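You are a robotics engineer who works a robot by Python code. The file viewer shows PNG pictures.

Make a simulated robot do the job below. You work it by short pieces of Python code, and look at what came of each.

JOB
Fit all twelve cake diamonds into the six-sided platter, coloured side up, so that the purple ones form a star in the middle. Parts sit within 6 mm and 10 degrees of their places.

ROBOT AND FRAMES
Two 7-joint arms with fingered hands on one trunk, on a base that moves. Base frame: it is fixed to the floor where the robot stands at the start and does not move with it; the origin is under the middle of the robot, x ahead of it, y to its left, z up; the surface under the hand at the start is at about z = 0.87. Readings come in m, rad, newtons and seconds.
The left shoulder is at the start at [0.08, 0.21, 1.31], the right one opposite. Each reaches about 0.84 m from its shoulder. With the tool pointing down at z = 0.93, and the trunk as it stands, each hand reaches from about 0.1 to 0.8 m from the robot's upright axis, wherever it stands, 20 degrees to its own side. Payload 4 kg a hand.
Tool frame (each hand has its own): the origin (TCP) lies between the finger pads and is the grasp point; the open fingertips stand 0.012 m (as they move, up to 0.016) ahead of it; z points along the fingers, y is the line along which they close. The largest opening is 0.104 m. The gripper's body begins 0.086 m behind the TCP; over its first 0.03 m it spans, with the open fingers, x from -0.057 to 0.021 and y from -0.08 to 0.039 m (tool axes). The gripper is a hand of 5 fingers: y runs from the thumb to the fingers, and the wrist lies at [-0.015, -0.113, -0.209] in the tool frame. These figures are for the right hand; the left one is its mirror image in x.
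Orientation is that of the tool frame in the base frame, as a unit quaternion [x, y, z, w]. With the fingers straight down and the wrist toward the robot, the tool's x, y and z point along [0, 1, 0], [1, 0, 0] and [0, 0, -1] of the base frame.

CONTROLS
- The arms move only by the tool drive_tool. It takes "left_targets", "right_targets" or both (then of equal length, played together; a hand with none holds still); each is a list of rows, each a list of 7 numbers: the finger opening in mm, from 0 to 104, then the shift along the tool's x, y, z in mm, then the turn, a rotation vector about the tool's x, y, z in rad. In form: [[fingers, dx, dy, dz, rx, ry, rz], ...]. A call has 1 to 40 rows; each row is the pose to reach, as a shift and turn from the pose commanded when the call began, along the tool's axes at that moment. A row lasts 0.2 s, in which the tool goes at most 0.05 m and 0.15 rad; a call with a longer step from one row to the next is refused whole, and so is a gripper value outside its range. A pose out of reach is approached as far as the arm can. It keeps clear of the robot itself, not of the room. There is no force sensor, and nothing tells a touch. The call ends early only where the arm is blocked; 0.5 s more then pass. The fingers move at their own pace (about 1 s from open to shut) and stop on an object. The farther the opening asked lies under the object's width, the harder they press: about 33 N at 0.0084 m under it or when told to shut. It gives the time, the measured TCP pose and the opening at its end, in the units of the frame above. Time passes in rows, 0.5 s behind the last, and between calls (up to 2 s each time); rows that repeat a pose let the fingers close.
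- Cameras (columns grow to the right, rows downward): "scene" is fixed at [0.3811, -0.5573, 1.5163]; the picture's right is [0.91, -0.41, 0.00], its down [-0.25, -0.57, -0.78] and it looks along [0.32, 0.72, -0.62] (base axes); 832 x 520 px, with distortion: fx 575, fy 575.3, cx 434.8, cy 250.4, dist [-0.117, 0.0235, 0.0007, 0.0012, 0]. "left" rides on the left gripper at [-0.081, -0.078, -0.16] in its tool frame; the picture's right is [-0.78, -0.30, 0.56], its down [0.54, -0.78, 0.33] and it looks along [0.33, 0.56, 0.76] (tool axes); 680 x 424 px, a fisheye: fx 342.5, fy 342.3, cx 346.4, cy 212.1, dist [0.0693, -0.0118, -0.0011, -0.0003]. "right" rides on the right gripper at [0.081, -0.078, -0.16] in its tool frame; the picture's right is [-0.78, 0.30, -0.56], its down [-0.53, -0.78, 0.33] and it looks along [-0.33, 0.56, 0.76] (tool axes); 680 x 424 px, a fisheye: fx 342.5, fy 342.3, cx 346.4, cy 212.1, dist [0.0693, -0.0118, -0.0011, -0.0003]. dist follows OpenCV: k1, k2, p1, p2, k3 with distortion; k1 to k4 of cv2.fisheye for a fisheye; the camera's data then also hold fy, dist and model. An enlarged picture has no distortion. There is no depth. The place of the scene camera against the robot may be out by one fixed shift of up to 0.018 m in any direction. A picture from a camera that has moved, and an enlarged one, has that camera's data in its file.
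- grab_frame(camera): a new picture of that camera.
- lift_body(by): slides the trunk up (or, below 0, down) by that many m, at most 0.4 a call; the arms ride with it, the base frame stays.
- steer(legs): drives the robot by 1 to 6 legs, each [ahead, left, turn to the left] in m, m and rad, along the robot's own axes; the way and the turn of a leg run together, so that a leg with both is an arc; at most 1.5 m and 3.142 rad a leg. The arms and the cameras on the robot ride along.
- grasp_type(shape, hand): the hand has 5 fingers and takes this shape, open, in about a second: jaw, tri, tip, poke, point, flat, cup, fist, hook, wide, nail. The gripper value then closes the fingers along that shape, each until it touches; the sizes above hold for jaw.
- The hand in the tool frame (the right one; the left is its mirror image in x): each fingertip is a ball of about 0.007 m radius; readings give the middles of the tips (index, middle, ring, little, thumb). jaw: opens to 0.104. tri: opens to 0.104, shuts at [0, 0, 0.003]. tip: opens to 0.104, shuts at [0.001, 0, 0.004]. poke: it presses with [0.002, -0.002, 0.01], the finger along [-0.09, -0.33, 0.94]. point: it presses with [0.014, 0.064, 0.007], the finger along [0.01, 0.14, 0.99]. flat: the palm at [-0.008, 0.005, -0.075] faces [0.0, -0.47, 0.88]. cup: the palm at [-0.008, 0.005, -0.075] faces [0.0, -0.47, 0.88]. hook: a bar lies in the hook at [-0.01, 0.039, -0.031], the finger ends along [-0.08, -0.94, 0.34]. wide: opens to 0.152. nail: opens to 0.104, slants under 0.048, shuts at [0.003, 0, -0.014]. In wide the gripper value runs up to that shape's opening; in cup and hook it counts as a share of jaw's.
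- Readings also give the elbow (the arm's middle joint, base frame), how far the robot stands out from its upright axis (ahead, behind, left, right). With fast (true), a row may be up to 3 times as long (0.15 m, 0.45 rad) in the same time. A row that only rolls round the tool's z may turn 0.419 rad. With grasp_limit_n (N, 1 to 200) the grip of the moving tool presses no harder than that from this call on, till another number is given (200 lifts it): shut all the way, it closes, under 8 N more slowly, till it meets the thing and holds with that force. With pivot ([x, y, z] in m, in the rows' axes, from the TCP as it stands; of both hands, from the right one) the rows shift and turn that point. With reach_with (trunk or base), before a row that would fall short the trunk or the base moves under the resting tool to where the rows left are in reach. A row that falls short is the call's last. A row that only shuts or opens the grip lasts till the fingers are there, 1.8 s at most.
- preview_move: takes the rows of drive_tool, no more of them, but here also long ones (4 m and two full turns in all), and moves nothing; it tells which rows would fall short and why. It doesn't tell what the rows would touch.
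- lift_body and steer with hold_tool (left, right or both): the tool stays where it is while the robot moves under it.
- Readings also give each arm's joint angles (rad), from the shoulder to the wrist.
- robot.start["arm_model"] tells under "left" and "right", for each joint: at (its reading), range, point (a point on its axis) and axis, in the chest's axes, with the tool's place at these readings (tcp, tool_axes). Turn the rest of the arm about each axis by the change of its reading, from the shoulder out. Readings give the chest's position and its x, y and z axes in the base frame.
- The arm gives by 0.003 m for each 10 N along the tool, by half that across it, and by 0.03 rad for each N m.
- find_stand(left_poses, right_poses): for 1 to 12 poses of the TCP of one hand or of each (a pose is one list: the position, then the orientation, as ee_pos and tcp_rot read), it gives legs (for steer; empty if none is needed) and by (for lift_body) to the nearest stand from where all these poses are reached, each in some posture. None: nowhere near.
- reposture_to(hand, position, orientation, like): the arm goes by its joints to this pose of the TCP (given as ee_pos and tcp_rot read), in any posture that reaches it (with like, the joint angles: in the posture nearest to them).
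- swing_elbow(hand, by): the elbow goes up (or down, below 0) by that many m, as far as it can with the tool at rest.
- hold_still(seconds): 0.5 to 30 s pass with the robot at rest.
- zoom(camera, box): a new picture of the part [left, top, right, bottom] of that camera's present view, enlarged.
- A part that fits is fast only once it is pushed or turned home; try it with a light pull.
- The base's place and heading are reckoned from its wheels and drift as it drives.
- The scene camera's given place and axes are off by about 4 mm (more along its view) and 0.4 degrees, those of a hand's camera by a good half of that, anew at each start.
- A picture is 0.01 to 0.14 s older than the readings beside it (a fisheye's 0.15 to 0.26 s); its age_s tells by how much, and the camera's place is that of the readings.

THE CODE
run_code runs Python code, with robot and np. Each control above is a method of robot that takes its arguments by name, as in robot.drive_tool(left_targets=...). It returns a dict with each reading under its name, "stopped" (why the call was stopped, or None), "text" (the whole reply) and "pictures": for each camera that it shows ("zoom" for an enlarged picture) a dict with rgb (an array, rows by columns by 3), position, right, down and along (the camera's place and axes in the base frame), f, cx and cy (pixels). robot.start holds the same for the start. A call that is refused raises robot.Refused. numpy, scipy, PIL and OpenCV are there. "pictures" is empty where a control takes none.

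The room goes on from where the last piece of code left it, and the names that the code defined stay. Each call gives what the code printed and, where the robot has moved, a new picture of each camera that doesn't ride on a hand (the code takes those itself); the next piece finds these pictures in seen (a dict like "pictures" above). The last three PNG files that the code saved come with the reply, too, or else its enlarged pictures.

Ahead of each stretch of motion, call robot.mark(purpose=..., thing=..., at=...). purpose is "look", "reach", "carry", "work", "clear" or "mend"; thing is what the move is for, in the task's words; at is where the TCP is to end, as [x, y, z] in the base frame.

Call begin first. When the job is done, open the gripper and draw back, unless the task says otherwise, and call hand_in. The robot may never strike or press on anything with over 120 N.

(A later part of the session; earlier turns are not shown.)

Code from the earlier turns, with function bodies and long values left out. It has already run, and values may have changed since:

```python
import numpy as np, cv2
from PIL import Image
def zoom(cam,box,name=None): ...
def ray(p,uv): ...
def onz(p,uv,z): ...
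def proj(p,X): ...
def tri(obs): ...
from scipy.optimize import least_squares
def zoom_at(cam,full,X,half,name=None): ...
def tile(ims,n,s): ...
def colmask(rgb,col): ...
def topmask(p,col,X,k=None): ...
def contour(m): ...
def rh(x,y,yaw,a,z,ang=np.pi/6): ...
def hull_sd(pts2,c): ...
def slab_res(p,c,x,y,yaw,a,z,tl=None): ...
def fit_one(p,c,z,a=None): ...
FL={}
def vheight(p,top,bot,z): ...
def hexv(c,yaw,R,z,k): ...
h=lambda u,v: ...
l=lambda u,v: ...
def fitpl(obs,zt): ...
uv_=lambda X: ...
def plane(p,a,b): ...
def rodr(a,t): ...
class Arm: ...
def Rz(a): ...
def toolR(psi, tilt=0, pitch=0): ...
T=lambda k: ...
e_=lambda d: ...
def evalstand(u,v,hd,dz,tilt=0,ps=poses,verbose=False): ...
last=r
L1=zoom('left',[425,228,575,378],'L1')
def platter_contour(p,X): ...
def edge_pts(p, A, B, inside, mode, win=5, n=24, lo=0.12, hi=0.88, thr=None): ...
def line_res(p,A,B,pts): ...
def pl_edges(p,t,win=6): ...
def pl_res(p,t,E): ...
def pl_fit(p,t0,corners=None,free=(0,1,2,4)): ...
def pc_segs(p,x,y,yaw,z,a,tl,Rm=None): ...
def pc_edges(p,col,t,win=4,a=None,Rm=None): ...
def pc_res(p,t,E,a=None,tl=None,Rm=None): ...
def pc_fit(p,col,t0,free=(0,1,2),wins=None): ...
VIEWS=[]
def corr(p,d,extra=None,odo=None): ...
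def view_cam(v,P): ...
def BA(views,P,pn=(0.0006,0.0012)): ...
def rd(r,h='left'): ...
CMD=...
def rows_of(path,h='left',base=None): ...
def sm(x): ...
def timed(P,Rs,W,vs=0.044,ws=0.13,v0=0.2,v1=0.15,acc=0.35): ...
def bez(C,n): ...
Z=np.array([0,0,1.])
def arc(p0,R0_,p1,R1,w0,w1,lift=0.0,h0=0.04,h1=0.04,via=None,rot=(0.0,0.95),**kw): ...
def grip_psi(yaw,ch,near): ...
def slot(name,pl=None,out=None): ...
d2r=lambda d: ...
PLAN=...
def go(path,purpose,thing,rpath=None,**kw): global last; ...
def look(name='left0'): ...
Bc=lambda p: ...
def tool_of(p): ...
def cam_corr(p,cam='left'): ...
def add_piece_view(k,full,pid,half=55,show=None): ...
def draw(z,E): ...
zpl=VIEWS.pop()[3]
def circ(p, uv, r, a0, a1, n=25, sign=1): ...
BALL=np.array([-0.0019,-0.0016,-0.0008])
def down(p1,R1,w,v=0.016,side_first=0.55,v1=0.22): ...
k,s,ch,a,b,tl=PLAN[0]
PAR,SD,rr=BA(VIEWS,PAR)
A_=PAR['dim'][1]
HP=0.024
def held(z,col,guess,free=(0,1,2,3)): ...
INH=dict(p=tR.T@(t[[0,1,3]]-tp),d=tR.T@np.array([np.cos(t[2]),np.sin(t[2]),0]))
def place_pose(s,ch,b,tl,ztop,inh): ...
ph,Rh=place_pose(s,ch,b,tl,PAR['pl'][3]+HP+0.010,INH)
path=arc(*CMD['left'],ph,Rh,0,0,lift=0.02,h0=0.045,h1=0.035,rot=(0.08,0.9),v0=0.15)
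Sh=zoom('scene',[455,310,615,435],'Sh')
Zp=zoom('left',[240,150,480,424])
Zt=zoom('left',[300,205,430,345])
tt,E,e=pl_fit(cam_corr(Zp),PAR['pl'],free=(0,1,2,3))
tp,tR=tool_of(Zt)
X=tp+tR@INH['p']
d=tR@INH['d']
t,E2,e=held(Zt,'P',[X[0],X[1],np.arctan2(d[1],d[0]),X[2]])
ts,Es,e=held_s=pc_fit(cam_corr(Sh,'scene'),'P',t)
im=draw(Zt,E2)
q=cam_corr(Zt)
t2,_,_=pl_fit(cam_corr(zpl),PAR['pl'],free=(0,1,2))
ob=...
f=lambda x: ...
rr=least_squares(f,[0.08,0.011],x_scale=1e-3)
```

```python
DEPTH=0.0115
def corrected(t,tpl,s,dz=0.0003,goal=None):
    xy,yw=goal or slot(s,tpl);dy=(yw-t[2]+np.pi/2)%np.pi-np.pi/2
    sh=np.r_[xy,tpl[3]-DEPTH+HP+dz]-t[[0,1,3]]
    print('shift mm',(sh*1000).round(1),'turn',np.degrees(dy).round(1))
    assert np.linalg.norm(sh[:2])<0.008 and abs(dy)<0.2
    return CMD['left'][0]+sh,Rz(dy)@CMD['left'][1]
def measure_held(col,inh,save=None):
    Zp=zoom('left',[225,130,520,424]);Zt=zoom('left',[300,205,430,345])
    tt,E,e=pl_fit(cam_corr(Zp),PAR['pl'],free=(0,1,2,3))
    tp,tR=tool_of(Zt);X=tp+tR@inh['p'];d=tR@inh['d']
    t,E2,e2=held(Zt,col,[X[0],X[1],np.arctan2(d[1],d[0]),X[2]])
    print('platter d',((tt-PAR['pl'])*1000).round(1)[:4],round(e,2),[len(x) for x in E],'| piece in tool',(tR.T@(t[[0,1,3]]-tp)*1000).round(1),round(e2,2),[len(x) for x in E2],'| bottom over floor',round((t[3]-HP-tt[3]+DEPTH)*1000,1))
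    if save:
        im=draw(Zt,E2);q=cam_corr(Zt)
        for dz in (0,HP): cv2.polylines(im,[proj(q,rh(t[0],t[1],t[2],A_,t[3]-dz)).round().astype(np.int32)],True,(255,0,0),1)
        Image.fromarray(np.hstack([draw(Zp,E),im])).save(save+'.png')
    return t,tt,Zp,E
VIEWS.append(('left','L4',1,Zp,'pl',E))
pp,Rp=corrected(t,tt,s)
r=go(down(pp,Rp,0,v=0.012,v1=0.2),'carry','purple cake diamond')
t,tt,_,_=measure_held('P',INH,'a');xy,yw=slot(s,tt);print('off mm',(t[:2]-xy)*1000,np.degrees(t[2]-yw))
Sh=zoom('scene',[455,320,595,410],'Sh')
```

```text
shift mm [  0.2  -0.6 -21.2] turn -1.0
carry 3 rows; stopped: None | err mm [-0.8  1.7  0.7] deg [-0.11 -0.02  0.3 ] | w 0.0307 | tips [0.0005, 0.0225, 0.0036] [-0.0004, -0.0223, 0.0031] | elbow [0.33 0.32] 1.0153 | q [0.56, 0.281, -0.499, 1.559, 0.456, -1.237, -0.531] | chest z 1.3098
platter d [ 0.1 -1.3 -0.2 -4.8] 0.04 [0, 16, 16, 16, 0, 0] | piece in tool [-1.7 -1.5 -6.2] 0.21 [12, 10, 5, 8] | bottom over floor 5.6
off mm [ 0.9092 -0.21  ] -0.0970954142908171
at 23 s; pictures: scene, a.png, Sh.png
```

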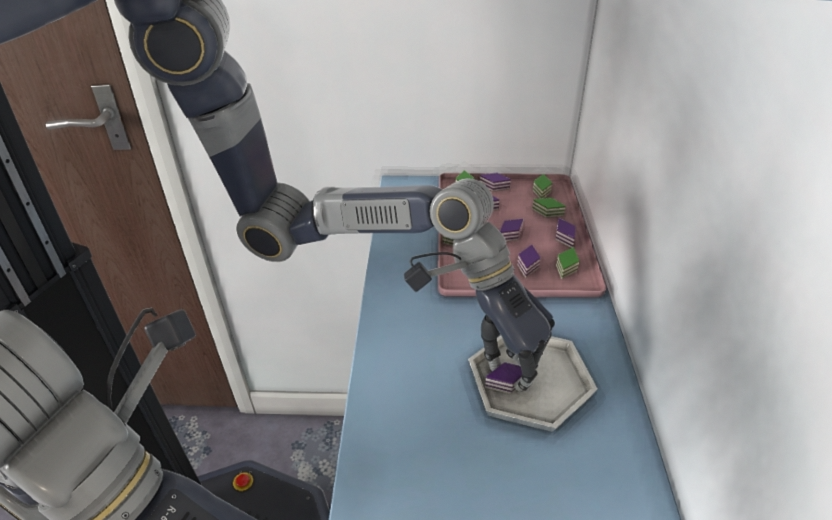

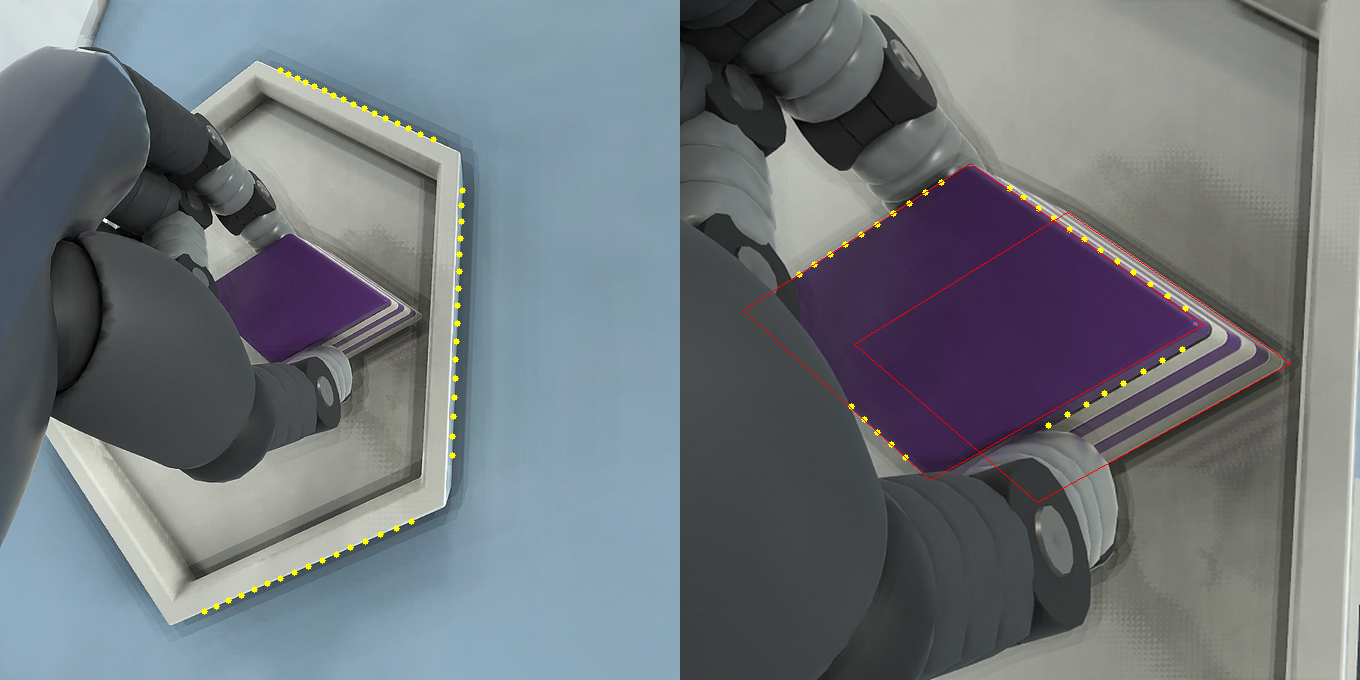

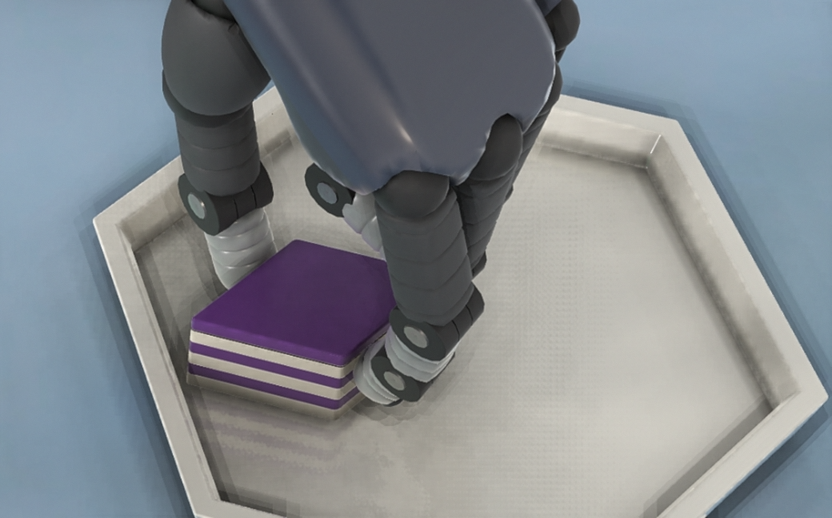

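```python
def pl_edges(p,t,win=6):
    E=[];f=p.setdefault('_f',{})
    if 'rb' not in f:
        g=cv2.GaussianBlur(p['rgb'].astype(np.float32),(0,0),0.7);f['rb']=g[...,0]-0.6*g[...,2]
    for k in range(6):
        A,B=hexv(t[:2],t[2],t[4],t[3],k),hexv(t[:2],t[2],t[4],t[3],k+1)
        n=((A+B)/2-[t[0],t[1],t[3]]);n/=np.linalg.norm(n);v=p['position']-(A+B)/2
        ang=np.degrees(np.arctan2(v@n,v[2]))
        e=edge_pts(p,A,B,[t[0],t[1],t[3]],'rb',win,n=16,thr=6)
        if 14<ang<30: e=e[:0]   # outer wall seen at a grazing angle
        E.append(e)
    return E
def pl_fit(p,t0,corners=None,free=(0,1,2,3),sig=0.002):
    t=np.array(t0,float);free=list(free);S=np.array([sig,sig,0.01,sig,sig])[free]
    for win in (14,6,3):
        E=pl_edges(p,t,win)
        def f(x): tt=t.copy();tt[free]=x;return np.r_[pl_res(p,tt,E),0.7*(x-np.array(t0)[free])/S]
        r=least_squares(f,t[free],loss='cauchy' if win<10 else 'soft_l1',f_scale=max(0.7,win/6),x_scale=1e-3);t[free]=r.x
    return t,E,np.median(np.abs(r.fun))
t,tt,Zp5,E=measure_held('P',INH,'a');xy,yw=slot(s,tt);print('off mm',(t[:2]-xy)*1000,np.degrees(t[2]-yw))
for p in (Zp,L1,zpl): a_,E_,e_2=pl_fit(cam_corr(p),PAR['pl']);print((a_-PAR['pl'])*1000,e_2,[len(x) for x in E_])
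```

```text
platter d [ 0.4 -1.  -0.3 -2.5] 0.04 [16, 16, 0, 16, 6, 0] | piece in tool [-1.7 -1.5 -6.2] 0.06 [12, 10, 5, 8] | bottom over floor 3.4
off mm [ 0.5785 -0.5123] -0.09157640611993041
[0.7993 0.8226 0.2191 0.5054 0.    ] 0.06588219423350182 [15, 16, 0, 16, 6, 0]
[ 0.5787 -0.1186  0.2336  1.2854  0.    ] 0.03914611259484783 [16, 16, 16, 16, 16, 16]
[-0.3368  0.5021  1.7728  0.995   0.    ] 0.0395180952975848 [0, 16, 0, 0, 14, 16]
at 23 s; pictures: a.png
```

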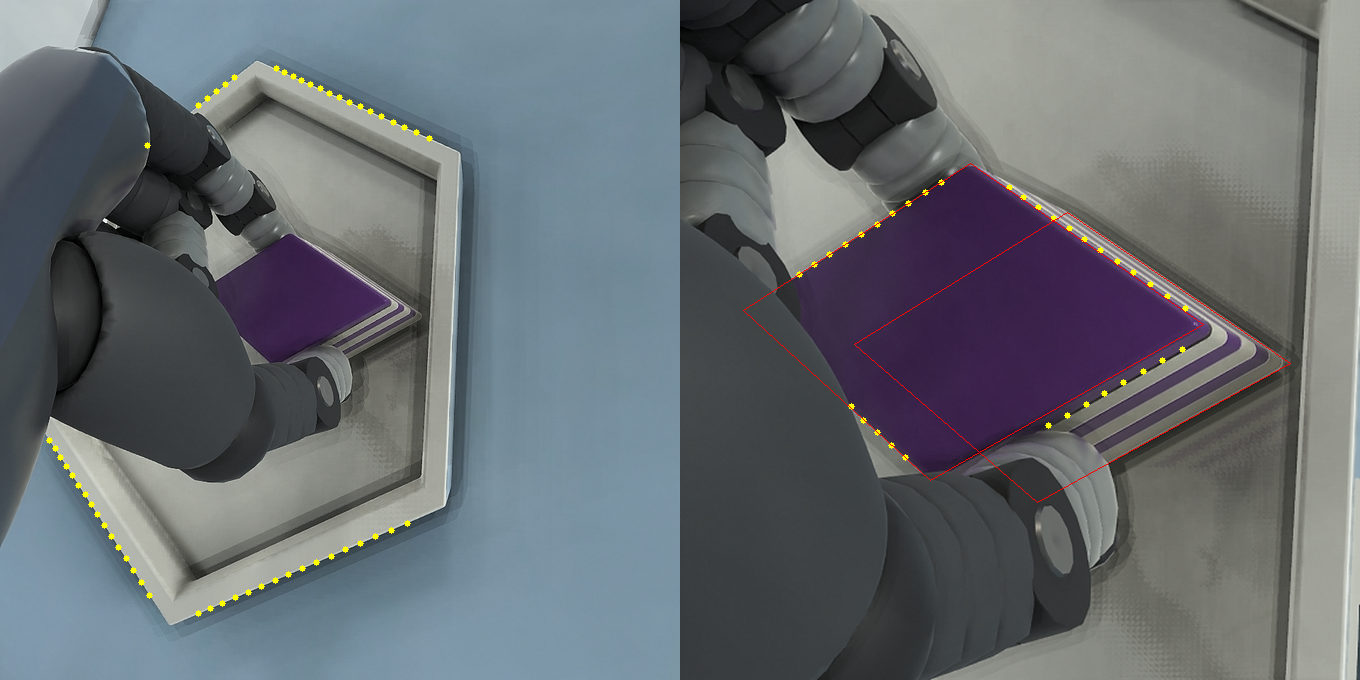

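```python
print(ts)
Sh2=zoom('scene',[455,340,575,415],'Sh')
for zz in (0.901,0.904):
    a_,E_,e_2=pc_fit(cam_corr(Sh2,'scene'),'P',[t[0],t[1],t[2],zz]);print(a_,e_2,[len(x) for x in E_])
print(t,Zp5['age_s'],tool_of(Zp5)[0],tool_of(Zp)[0],CMD['left'][0])
F5=look(None);print(F5['age_s'],tool_of(F5)[0])
# compare the platter's image in the two pictures
for p in (Zp,Zp5):
    E=pl_edges(cam_corr(p),pl_fit(cam_corr(p),PAR['pl'])[0],3)
    print([ (np.abs(line_res(cam_corr(p),hexv(PAR['pl'][:2],PAR['pl'][2],PAR['pl'][4],PAR['pl'][3],k),hexv(PAR['pl'][:2],PAR['pl'][2],PAR['pl'][4],PAR['pl'][3],k+1),E[k])).mean().round(1)) for k in range(6)],p['f'])
```

```text
[ 0.6699 -0.1385  2.9603  0.9222]
[ 0.6707 -0.1401  2.947   0.901 ] 0.09070546582416797 [12, 1, 8, 12]
[ 0.6694 -0.1422  2.9443  0.904 ] 0.17329087012481026 [12, 1, 7, 12]
[ 0.671  -0.1407  2.9496  0.9011] 0.195 [ 0.6731 -0.1416  0.8949] [ 0.6725 -0.1385  0.9161] [ 0.673  -0.1409  0.8941]
0.195 [ 0.6731 -0.1416  0.8949]
[np.float64(4.3), np.float64(2.2), np.float64(nan), np.float64(3.5), np.float64(0.2), np.float64(nan)] 741.7
[np.float64(6.7), np.float64(3.9), np.float64(nan), np.float64(0.1), np.float64(2.8), np.float64(nan)] 661.4
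at 23 s; pictures: Sh.png
```

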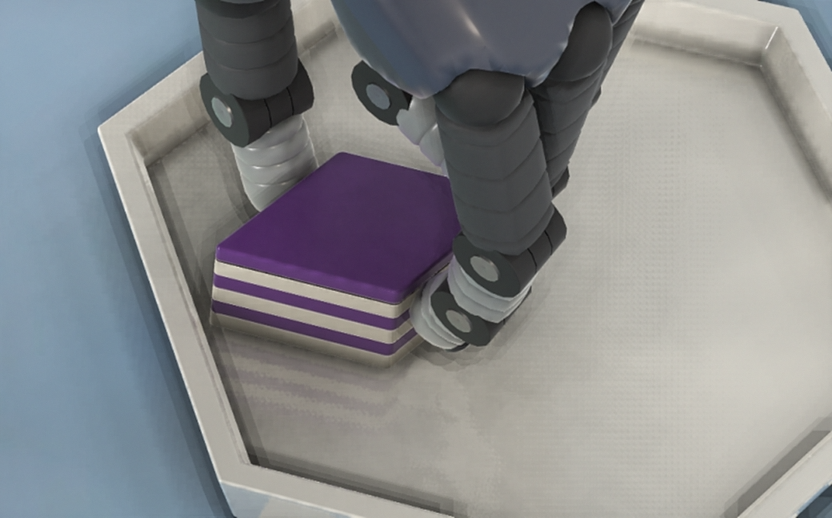

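```python
print(last['clock']);r=robot.hold_still(seconds=0.5);print(r['clock'],rd(r)[0]-CMD['left'][0])
t,tt,Zp6,E=measure_held('P',INH);xy,yw=slot(s,tt);print('off mm',(t[:2]-xy)*1000,np.degrees(t[2]-yw),tool_of(Zp6)[0],Zp6['age_s'])
print(np.abs(Zp6['rgb'].astype(float)-Zp5['rgb']).mean())
```

```text
22.9
23.4 [-0.0009  0.0018  0.0008]
platter d [ 0.7 -1.1 -0.1 -0. ] 0.05 [16, 16, 0, 16, 5, 0] | piece in tool [-1.5 -1.4 -6.2] 0.19 [12, 10, 5, 8] | bottom over floor 0.8
off mm [ 0.4137 -0.5513] -0.04906416139033726 [ 0.673  -0.1416  0.8948] 0.203
7.513402537485582
at 23 s; pictures: scene, 110_zoom.png, 111_zoom.png
```

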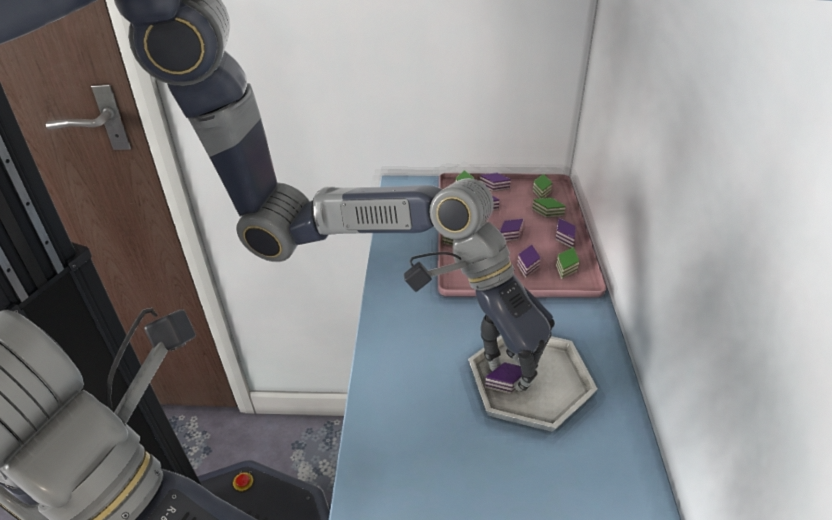

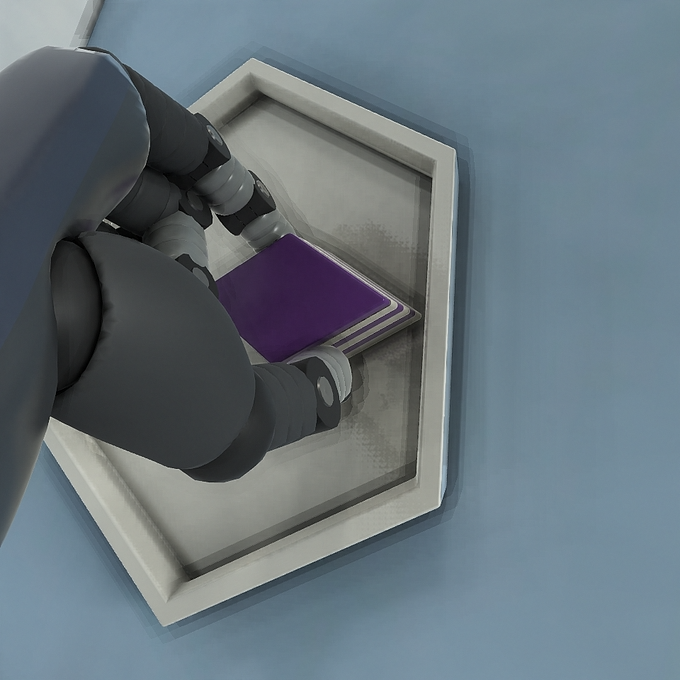

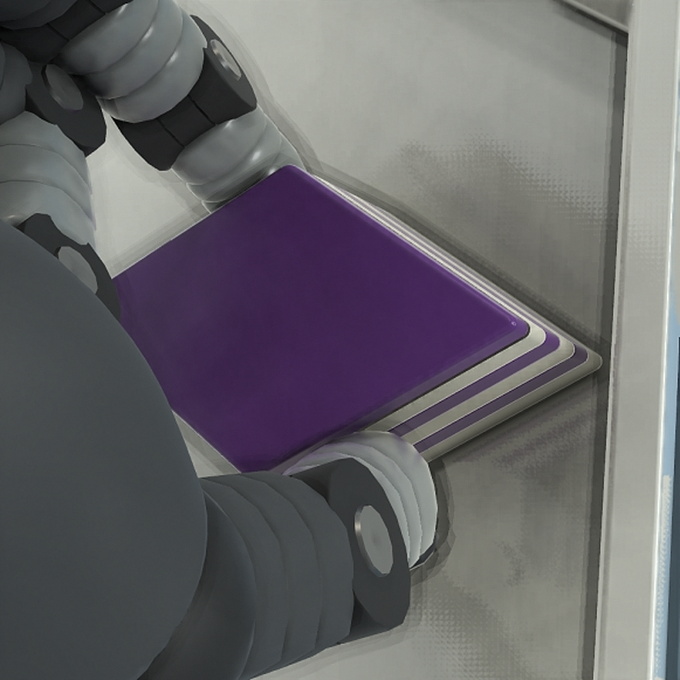

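```python
VIEWS=[v for v in VIEWS if v[1]!='L4'];PAR.pop('nL4',None);VIEWS.append(('left','L6',1,Zp6,'pl',E))
ONTRAY={k for k in FL if k!='P4'};PLACED={}
def poly_d(pt,Q):
    return -cv2.pointPolygonTest((Q[:,:2]*1000).astype(np.float32),(float(pt[0]*1000),float(pt[1]*1000)),True)
def tipclear(k,c,R,w,objs):
    out=[]
    for sg in (1,-1):
        b=c[:2]+sg*R[:2,1]*(w/2+7.5)/1000
        out.append(min([(round(poly_d(b,rh(*o[:3],A_,0))-8,1),j) for j,o in objs.items() if j!=k] or [(99,'')]))
    return out
def settle(path): return path+[path[-1]]
def release(thing,w=42):
    return go([(CMD['left'][0],CMD['left'][1],w)],'clear',thing)
NAME={'P':'purple cake diamond','G':'green cake diamond'}
def pick_pose(k,ch,a,tl,depth,P=None):
    P=PAR[k] if P is None else P
    R=toolR(grip_psi(P[2],ch,d2r(a)),np.radians(tl))
    return np.r_[P[:2],PAR['dim'][0]-depth]-R@BALL,R
def to_hover(i,w=44):
    k,s,ch,a,b,tl=PLAN[i]
    ph,Rh=pick_pose(k,ch,a,tl,-0.017)
    print(k,'tip clearance',tipclear(k,PAR[k],Rh,w,{j:PAR[j] for j in ONTRAY}))
    path=settle(arc(*CMD['left'],ph,Rh,CMD['w'],w,lift=0.02,h0=0.045,h1=0.04,rot=(0.06,0.9),v0=0.2))
    pv=robot.preview_move(left_targets=rows_of(path))['text'];assert 'every row is in reach' in pv,pv
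    return go(path,'reach',NAME[k[0]])
def measure_pick(i,save='a'):
    k=PLAN[i][0];F=look(None);X=np.r_[PAR[k][:2],PAR['dim'][0]];z=zoom_at('left',F,X,66);q=cam_corr(z)
    t,E,e=held(z,k[0],np.r_[PAR[k],PAR['dim'][0]])
    tp,tR=tool_of(z)
    print(k,'d mm',((t[[0,1,3]]-X)*1000).round(1),'deg',np.degrees(t[2]-PAR[k][2]).round(1),'res',round(e,2),[len(x) for x in E],'| tool pic-cmd',((tp-CMD['left'][0])*1000).round(1))
    im=draw(z,E)
    if save: Image.fromarray(np.hstack([im,cv2.resize(F['rgb'],(1090,680))])).save(save+'.png')
    ok=e<0.6 and sum(len(x) for x in E)>=28 and np.linalg.norm(t[:2]-X[:2])<0.005
    return t,z,E,ok
release(NAME['P'])
to_hover(1)
t,z,E,ok=measure_pick(1)
def scene_platter(save='Sh'):
    S=zoom('scene',[460,318,610,436]);q=cam_corr(S,'scene');im=S['rgb'].copy()
    for s_,col in PLACED_NAMES.items():
        xy,yw=slot(s_);t,E,e=pc_fit(q,col,[xy[0],xy[1],yw,PAR['pl'][3]-DEPTH+HP],wins=(7,4,3))
        if t is None: print(s_,'no fit');continue
        PLACED[s_]=t;print(s_,'off mm',((t[:2]-xy)*1000).round(1),'deg',np.degrees(t[2]-yw).round(1),round(e,2),[len(x) for x in E])
    if save: Image.fromarray(im).save(save+'.png')
    return S
PLACED_NAMES={'p3':'P'};S=scene_platter()
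```

```text
clear 1 rows; stopped: None | err mm [-1.   1.8  0.6] deg [-0.02  0.11  0.3 ] | w 0.0418 | tips [0.0, 0.0279, 0.0036] [-0.0009, -0.028, 0.0028] | elbow [0.33 0.32] 1.0153 | q [0.56, 0.281, -0.499, 1.56, 0.456, -1.237, -0.531] | chest z 1.3097
G2 tip clearance [(48.6, 'G3'), (15.4, 'G3')]
reach 12 rows; stopped: None | err mm [-2.7  0.8  0.9] deg [-0.14  0.22  0.13] | w 0.0433 | tips [0.0002, 0.029, 0.0043] [0.0002, -0.0291, 0.003] | elbow [0.33 0.39] 1.0323 | q [1.22, 0.428, -0.18, 1.41, 0.745, -1.806, -1.442] | chest z 1.31
G2 d mm [0.6 0.2 1.1] deg 0.3 res 0.02 [12, 12, 12, 11] | tool pic-cmd [-0.8  0.2  0.8]
p3 off mm [ 0.8 -0.1] deg -0.6 0.02 [12, 12, 12, 12]
at 27 s; pictures: scene, a.png, Sh.png
```

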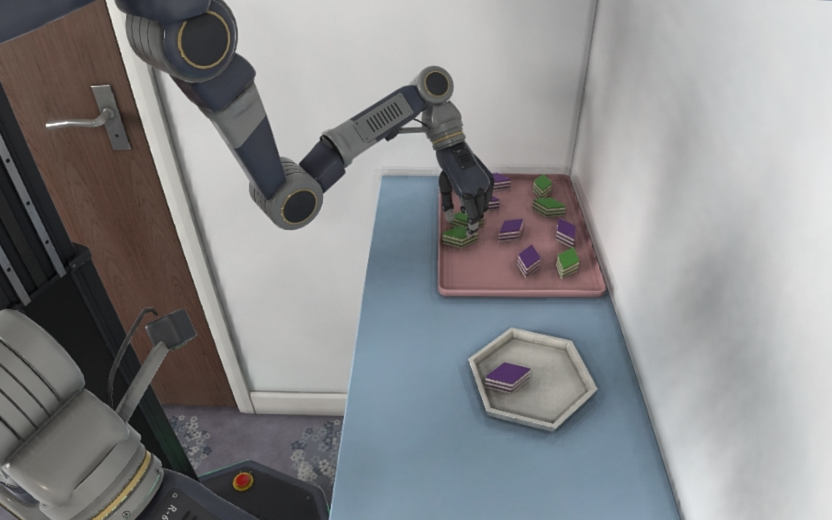

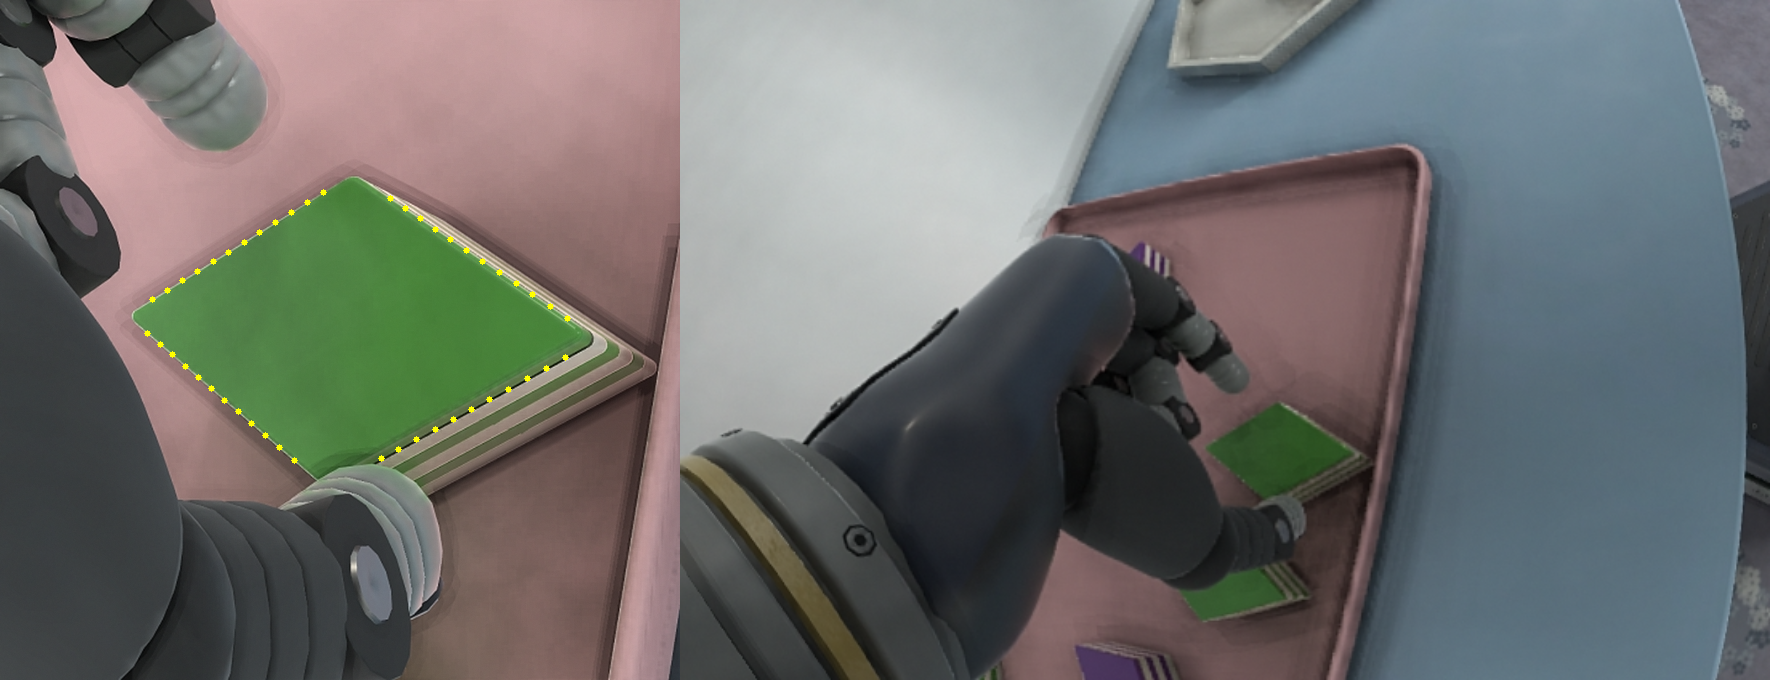

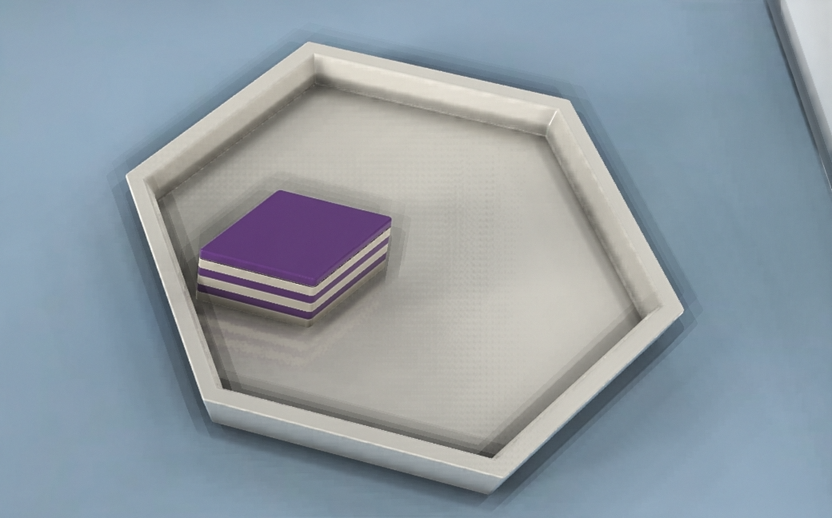

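```python
def pick(i,t,z,depth,w=44):
    k,s,ch,a,b,tl=PLAN[i]
    tp,tR=tool_of(z);p0,R0_=CMD['left']
    X=p0+(t[[0,1,3]]-tp)                      # piece top, relative to the commanded pose
    X[2]=0.5*X[2]+0.5*ZT[0];print('top z',X[2].round(4))
    R=toolR(grip_psi(t[2],ch,d2r(a)),np.radians(tl))
    pg=X-Z*depth-R@BALL
    r=go(down(pg,R,w,v=0.012),'reach',NAME[k[0]])
    if r['stopped'] or abs(rd(r)[0][2]-pg[2])>0.0045: print('NOT DOWN');return None
    r=go([(pg,R,0)],'reach',NAME[k[0]],grasp_limit_n=5)
    Zt=zoom('left',[300,205,430,345]);tp,tR=tool_of(Zt);Xg=tp+(X-pg)
    t2,E,e=held(Zt,k[0],[Xg[0],Xg[1],t[2],Xg[2]])
    if t2 is None or not 0.028<r['left_grip_width']<0.035: print('BAD GRIP');Image.fromarray(Zt['rgb']).save('a.png');return None
    inh=dict(p=tR.T@(t2[[0,1,3]]-tp),d=tR.T@np.array([np.cos(t2[2]),np.sin(t2[2]),0]))
    print('in tool',(inh['p']*1000).round(1),'turned',np.degrees(t2[2]-t[2]).round(1),round(e,2),[len(x) for x in E])
    ONTRAY.discard(k);return inh
def carry(i,inh,over=0.008,**kw):
    k,s,ch,a,b,tl=PLAN[i]
    ph,Rh=place_pose(s,ch,b,tl,PAR['pl'][3]-DEPTH+2*HP+over,inh)
    path=settle(arc(*CMD['left'],ph,Rh,0,0,lift=0.026,h0=0.035,h1=0.025,rot=(0.06,0.9),v0=0.15,**kw))
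    pv=robot.preview_move(left_targets=rows_of(path))['text'];assert 'every row is in reach' in pv,pv
    return go(path,'carry',NAME[k[0]])
ZT=[0.8986]
INH=pick(1,t,z,0.004)
if INH:
    carry(1,INH);t,tt,Zp,E=measure_held('G',INH,'a');Sh=zoom('scene',[455,300,615,425],'Sh')
```

```text
top z 0.8987
reach 3 rows; stopped: None | err mm [-2.6  1.  -0.3] deg [-0.03  0.23 -0.21] | w 0.0433 | tips [0.0002, 0.029, 0.0043] [0.0002, -0.0291, 0.003] | elbow [0.33 0.39] 1.026 | q [1.216, 0.414, -0.182, 1.358, 0.733, -1.752, -1.482] | chest z 1.31
reach 1 rows; stopped: None | err mm [-2.6  1.  -0. ] deg [-0.03  0.23 -0.21] | w 0.0266 | tips [-0.0001, 0.022, 0.0043] [0.0006, -0.0219, 0.0028] | elbow [0.33 0.39] 1.026 | q [1.216, 0.415, -0.182, 1.358, 0.733, -1.754, -1.482] | chest z 1.31
BAD GRIP
at 30 s; pictures: scene, a.png
```

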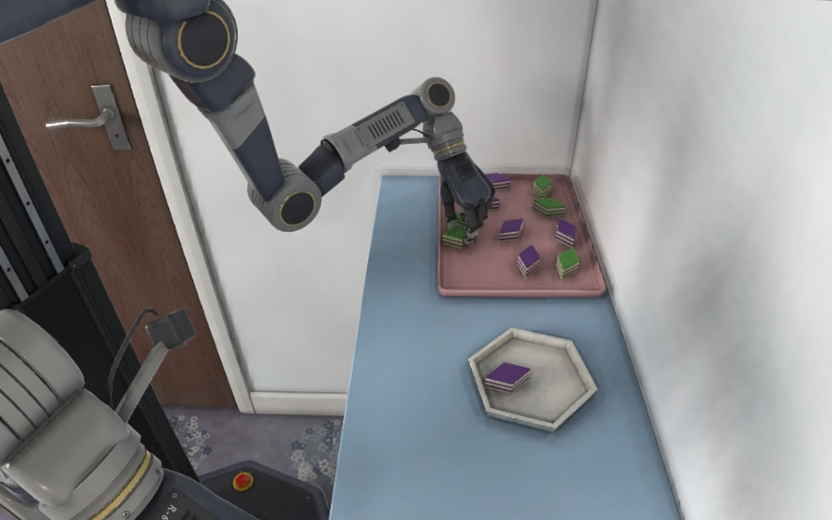

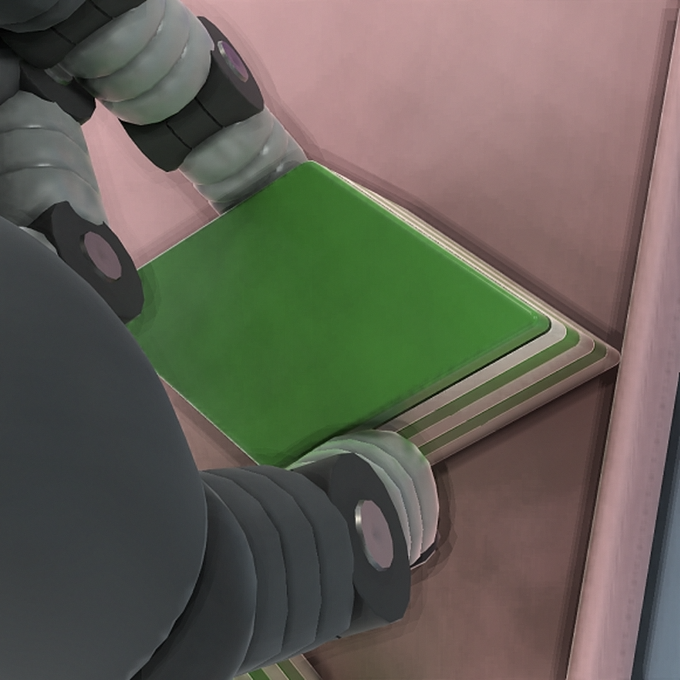

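```python
def in_hand(k,yaw,X,pg):
    Zt=zoom('left',[300,205,430,345]);tp,tR=tool_of(Zt);Xg=tp+(X-pg)
    t2,E,e=held(Zt,k[0],[Xg[0],Xg[1],yaw,Xg[2]])
    sep=last['left_fingertips'][0][1]-last['left_fingertips'][4][1]
    if t2 is None or not 0.040<sep<0.048 or e>0.8: print('BAD GRIP',sep,e);Image.fromarray(Zt['rgb']).save('a.png');return None
    inh=dict(p=tR.T@(t2[[0,1,3]]-tp),d=tR.T@np.array([np.cos(t2[2]),np.sin(t2[2]),0]))
    print('in tool',(inh['p']*1000).round(1),'turned',np.degrees(t2[2]-yaw).round(1),round(e,2),[len(x) for x in E])
    ONTRAY.discard(k);return inh
def pick(i,t,z,depth,w=44,off=(0,0)):
    k,s,ch,a,b,tl=PLAN[i]
    tp,tR=tool_of(z);p0,R0_=CMD['left']
    X=p0+(t[[0,1,3]]-tp)
    print('top z',X[2].round(4));X[2]=0.6*X[2]+0.4*ZT[0]
    R=toolR(grip_psi(t[2],ch,d2r(a)),np.radians(tl))
    pg=X-Z*depth-R@BALL+R@np.r_[off,0]
    r=go(down(pg,R,w,v=0.012),'reach',NAME[k[0]])
    if r['stopped'] or abs(rd(r)[0][2]-pg[2])>0.0045: print('NOT DOWN');return None
    r=go([(pg,R,0)],'reach',NAME[k[0]],grasp_limit_n=5)
    return in_hand(k,t[2],X,pg)
pg,R=CMD['left']
INH=in_hand('G2',t[2],pg+R@BALL+Z*0.004,pg)
if INH:
    carry(1,INH);t,tt,Zp,E=measure_held('G',INH,'a');Sh=zoom('scene',[455,300,615,425],'Sh')
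```

```text
in tool [-3.4 -1.3 -4.5] turned -0.3 0.22 [12, 10, 8, 5]
carry 10 rows; stopped: None | err mm [-2.2 -1.6  0.5] deg [0.11 0.02 0.19] | w 0.0262 | tips [-0.0001, 0.022, 0.0043] [0.0006, -0.0219, 0.0028] | elbow [0.35 0.34] 1.0253 | q [0.682, 0.36, -0.424, 1.571, 0.555, -1.389, -0.665] | chest z 1.3106
platter d [1.2 0.3 0.2 1.9] 0.06 [1, 16, 16, 0, 10, 4] | piece in tool [-3.2 -1.3 -3.9] 0.21 [12, 11, 8, 8] | bottom over floor 30.8
at 33 s; pictures: scene, a.png, Sh.png
```

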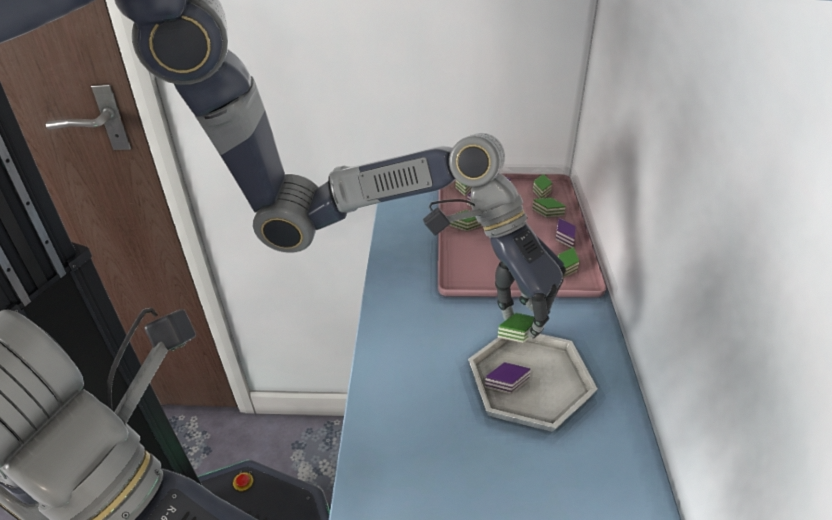

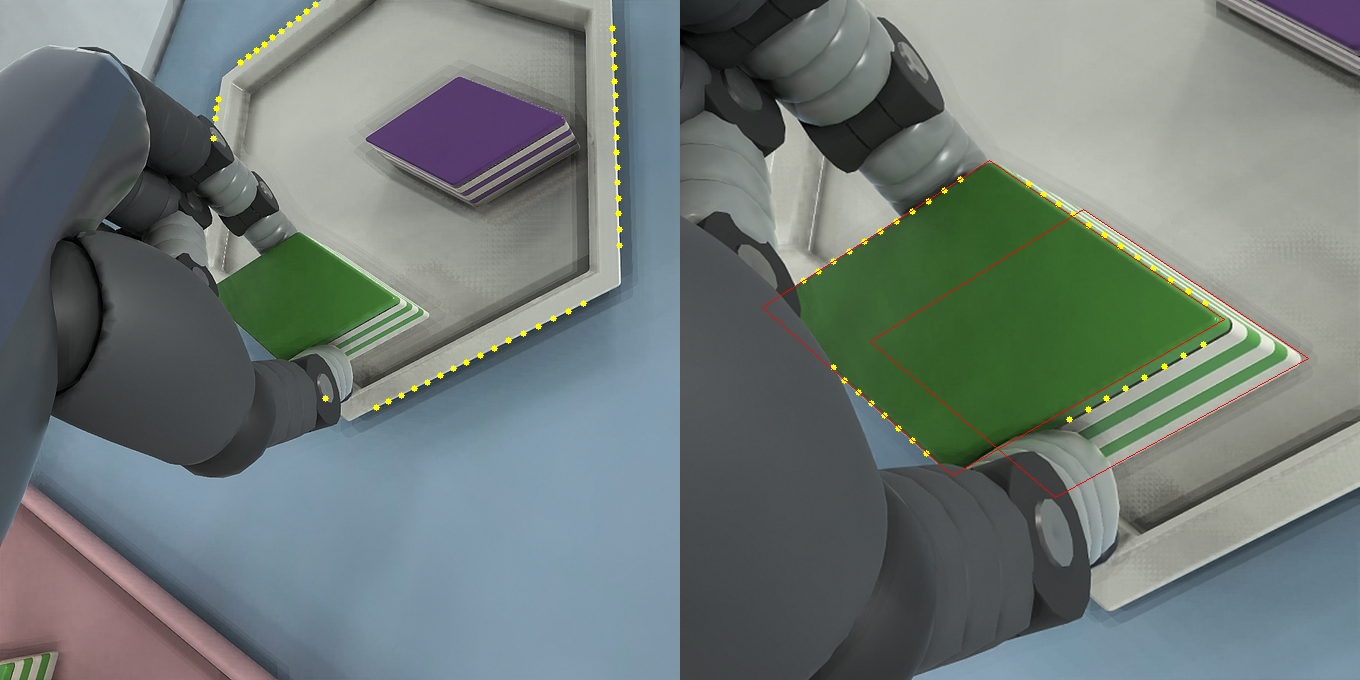

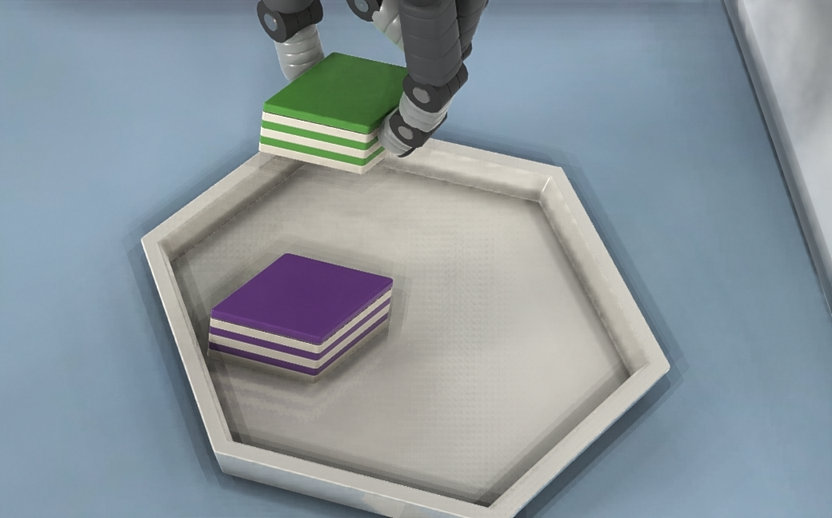

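```python
for sub in (ob[1:4],ob[4:6]+ob[:1]):
    f=lambda x:np.concatenate([proj(p,hexv(T_[:2],T_[2],x[0],T_[3]-x[1],k))[0]-uv for p,T_,k,uv in sub])
    rr=least_squares(f,[0.08,0.011],x_scale=1e-3);print(rr.x,rr.fun.round(1))
def platter_zoom(F):
    uv=proj(cam_corr(F),[hexv(PAR['pl'][:2],PAR['pl'][2],0.097,PAR['pl'][3],k) for k in range(6)])
    lo=np.maximum(uv.min(0),[200,0]);hi=np.minimum(uv.max(0),[680,424])
    return zoom('left',[lo[0],lo[1],hi[0],hi[1]])
def measure_held(col,inh,save=None,others=True):
    F=look(None);Zp=platter_zoom(F);Zt=zoom('left',[300,205,430,345])
    tt,E,e=pl_fit(cam_corr(Zp),PAR['pl'],free=(0,1,2,3))
    tp,tR=tool_of(Zt);X=tp+tR@inh['p'];d=tR@inh['d']
    t,E2,e2=held(Zt,col,[X[0],X[1],np.arctan2(d[1],d[0]),X[2]])
    print('platter d',((tt-PAR['pl'])*1000).round(1)[:4],round(e,2),[len(x) for x in E],'| piece in tool',(tR.T@(t[[0,1,3]]-tp)*1000).round(1),round(e2,2),[len(x) for x in E2],'| bottom over floor',round((t[3]-HP-tt[3]+DEPTH)*1000,1),'| tool pic-cmd',((tp-CMD['left'][0])*1000).round(1))
    im0=draw(Zp,E);global NB;NB={}
    if others:
        for s_,c_ in PLACED_NAMES.items():
            P_=PLACED[s_];g=[P_[0]+tt[0]-PAR['pl'][0],P_[1]+tt[1]-PAR['pl'][1],P_[2],tt[3]-DEPTH+HP]
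            o,Eo,eo=pc_fit(cam_corr(Zp),c_,g,wins=(6,3))
            if o is not None and sum(len(x)>=5 for x in Eo)>=3 and eo<0.5:
                xy,yw=slot(s_,tt);NB[s_]=o;print('  ',s_,'off mm',((o[:2]-xy)*1000).round(1),'deg',np.degrees((o[2]-yw+np.pi/2)%np.pi-np.pi/2).round(1),round(eo,2),[len(x) for x in Eo])
                for e_ in Eo:
                    for u in e_: cv2.circle(im0,tuple(int(a) for a in u.round()),2,(0,255,255),-1)
    if save:
        im=draw(Zt,E2);q=cam_corr(Zt)
        for dz in (0,HP): cv2.polylines(im,[proj(q,rh(t[0],t[1],t[2],A_,t[3]-dz)).round().astype(np.int32)],True,(255,0,0),1)
        Image.fromarray(np.hstack([im0,im])).save(save+'.png')
    return t,tt,Zp,E
t,tt,Zp,E=measure_held('G',INH,'a')
F=look(None);z3=zoom_at('left',F,PLACED['p3'][[0,1,3]],60);o,Eo,eo=held(z3,'P',PLACED['p3']);print(o,eo,'top over rim',o[3]-tt[3],(o[:2]-slot('p3',tt)[0])*1000)
```

```text
[0.0802 0.0082] [ 0.9  1.3  1.6 -2.4 -2.3 -0.1]
[0.0804 0.0098] [-0.6 -0.1 -3.3  0.9  1.6 -1.2]
platter d [1.2 0.3 0.4 2. ] 0.11 [1, 16, 16, 16, 16, 3] | piece in tool [-3.2 -1.3 -3.9] 0.23 [12, 10, 8, 8] | bottom over floor 30.7 | tool pic-cmd [-0.5 -0.9  1.3]
   p3 off mm [ 0.6 -0.8] deg -0.4 0.23 [12, 12, 12, 12]
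[ 0.6717 -0.1395  2.9432  0.9026] 0.19079570106647809 top over rim 0.012879372040893622 [ 0.4529 -0.5532]
at 33 s; pictures: a.png
```

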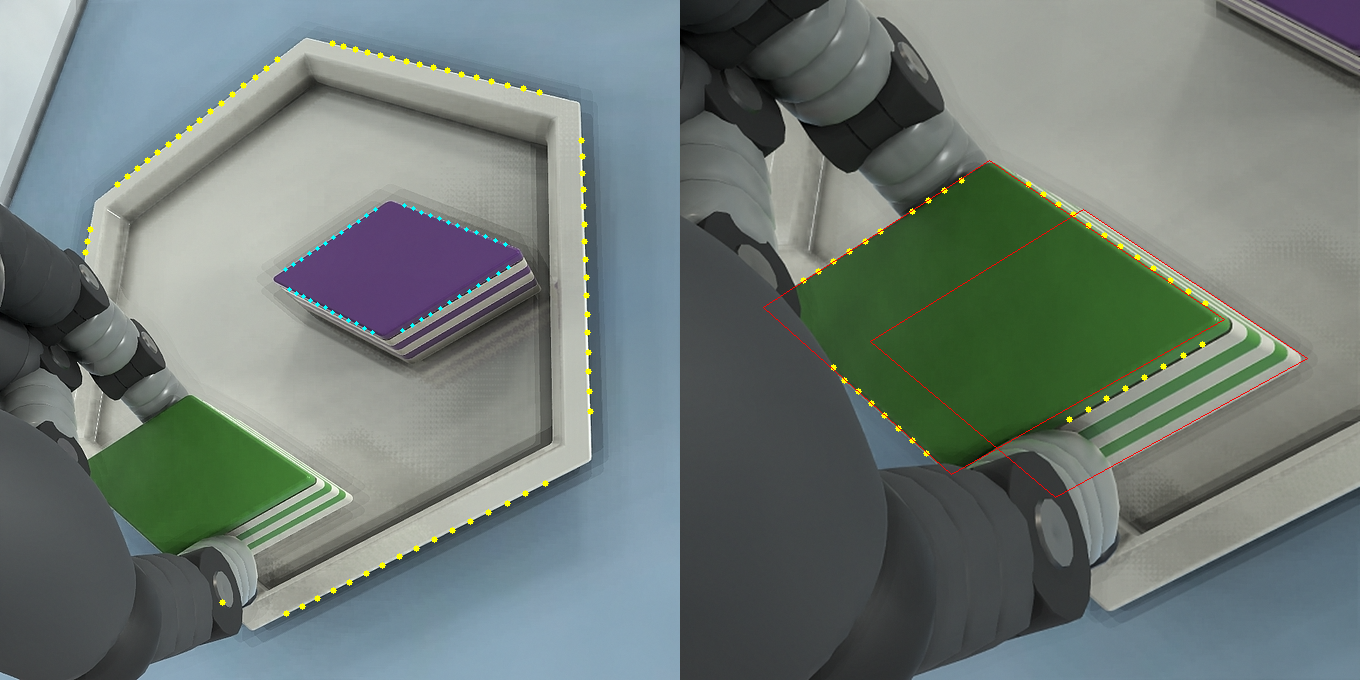

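```python
DEPTH=0.0112;RIN=0.0802
def slot(name,pl=None):
    pl=PAR['pl'] if pl is None else pl;k=int(name[1])
    if name[0]=='p': a=pl[2]+np.radians(-30+60*k);r=0.0347+(0.0005 if k%2 else 0);yaw=a
    else: a=pl[2]+np.radians(60*k);r=0.0600;yaw=a+np.pi/2
    return pl[:2]+r*np.array([np.cos(a),np.sin(a)]),yaw
def rrh(x,y,yaw):  # outline with the rounded tips cut off
    Q=rh(x,y,yaw,A_,0)[:,:2];o=[]
    for i in range(4):
        c=0.0012 if i%2==0 else 0.0004
        for j in (i-1,(i+1)%4): o.append(Q[i]+(Q[j]-Q[i])*c/A_)
    return np.array(o)
def gap(P,Q):
    best=-1
    for A,B in((P,Q),(Q,P)):
        e=np.roll(A,-1,0)-A;n=np.c_[e[:,1],-e[:,0]];n/=np.linalg.norm(n,axis=1,keepdims=True)
        best=max(best,((B[None]-A[:,None])*n[:,None]).sum(2).min(1).max())
    return best
def gaps(x,tpl,nb):
    P=rrh(*x[:3]);g={s_:gap(P,rrh(*o[:3])) for s_,o in nb.items()}
    for k in range(6):
        a=tpl[2]+np.radians(30+60*k);g[f'w{k}']=RIN*np.cos(np.pi/6)-((P-tpl[:2])@[np.cos(a),np.sin(a)]).max()
    return g
def neighbours(tpl):
    nb={}
    for s_,P_ in PLACED.items():
        sc=np.r_[P_[:2]+tpl[:2]-PAR['pl'][:2]-SOFF,P_[2]+tpl[2]-PAR['pl'][2]]
        nb[s_]=NB[s_][:3] if s_ in NB else sc
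    return nb
SOFF=np.zeros(2)
def best_goal(s,tpl):
    from scipy.optimize import minimize
    xy,yw=slot(s,tpl);nb=neighbours(tpl)
    def c(d):
        g=gaps([xy[0]+d[0]/1000,xy[1]+d[1]/1000,yw+d[2]/30],tpl,nb)
        v=np.array([a*1000+(0.6 if k_[0]=='w' else 0) for k_,a in g.items()])
        return np.exp(-v/0.7).sum()+0.03*(d@d)
    d=minimize(c,np.zeros(3),method='Nelder-Mead',options=dict(initial_simplex=np.vstack([np.zeros(3),0.5*np.eye(3)]),xatol=0.02)).x
    x=[xy[0]+d[0]/1000,xy[1]+d[1]/1000,yw+d[2]/30]
    print('goal off nominal',d[:2].round(1),round(np.degrees(d[2]/30),1),'gaps',{k_:round(float(v)*1000,1) for k_,v in gaps(x,tpl,nb).items() if v<0.006})
    return np.array(x[:2]),x[2]
def lower(i,t,tt,dz=0.0003,save='a'):
    k,s=PLAN[i][:2];goal=best_goal(s,tt)
    pp,Rp=corrected(t,tt,s,dz=dz,goal=goal)
    r=go(settle(down(pp,Rp,0,v=0.013,side_first=0.25,v1=0.2)),'carry',NAME[k[0]])
    t,tt,_,_=measure_held(k[0],INH,save);xy,yw=slot(s,tt)
    print('off mm',((t[:2]-xy)*1000).round(1),np.degrees((t[2]-yw+np.pi/2)%np.pi-np.pi/2).round(1),'gaps',{k_:round(float(v)*1000,1) for k_,v in gaps(t,tt,neighbours(tt)).items() if v<0.006})
    return t,tt
t,tt=lower(1,t,tt)
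Sh=zoom('scene',[455,305,595,395],'Sh')
```

```text
goal off nominal [-0.2 -0.9] 0.0 gaps {'w0': 2.1, 'w1': 2.1}
shift mm [  1.2  -0.4 -30.1] turn -0.4
carry 5 rows; stopped: None | err mm [-0.6  0.4  2.2] deg [0.21 0.15 0.14] | w 0.0262 | tips [-0.0001, 0.022, 0.0043] [0.0006, -0.0219, 0.0028] | elbow [0.34 0.34] 1.0222 | q [0.684, 0.332, -0.422, 1.503, 0.56, -1.314, -0.726] | chest z 1.3106
platter d [ 0.3 -0.2 -0.5 -0.3] 0.05 [1, 0, 16, 16, 16, 4] | piece in tool [-3.2 -1.3 -3.8] 0.2 [12, 11, 8, 8] | bottom over floor 2.8 | tool pic-cmd [-0.4  0.4  1.5]
   p3 off mm [-0.3 -0.4] deg -0.6 0.17 [12, 12, 12, 12]
off mm [0.8 0.9] -0.1 gaps {'w0': 0.1, 'w1': 0.7}
at 34 s; pictures: scene, a.png, Sh.png
```

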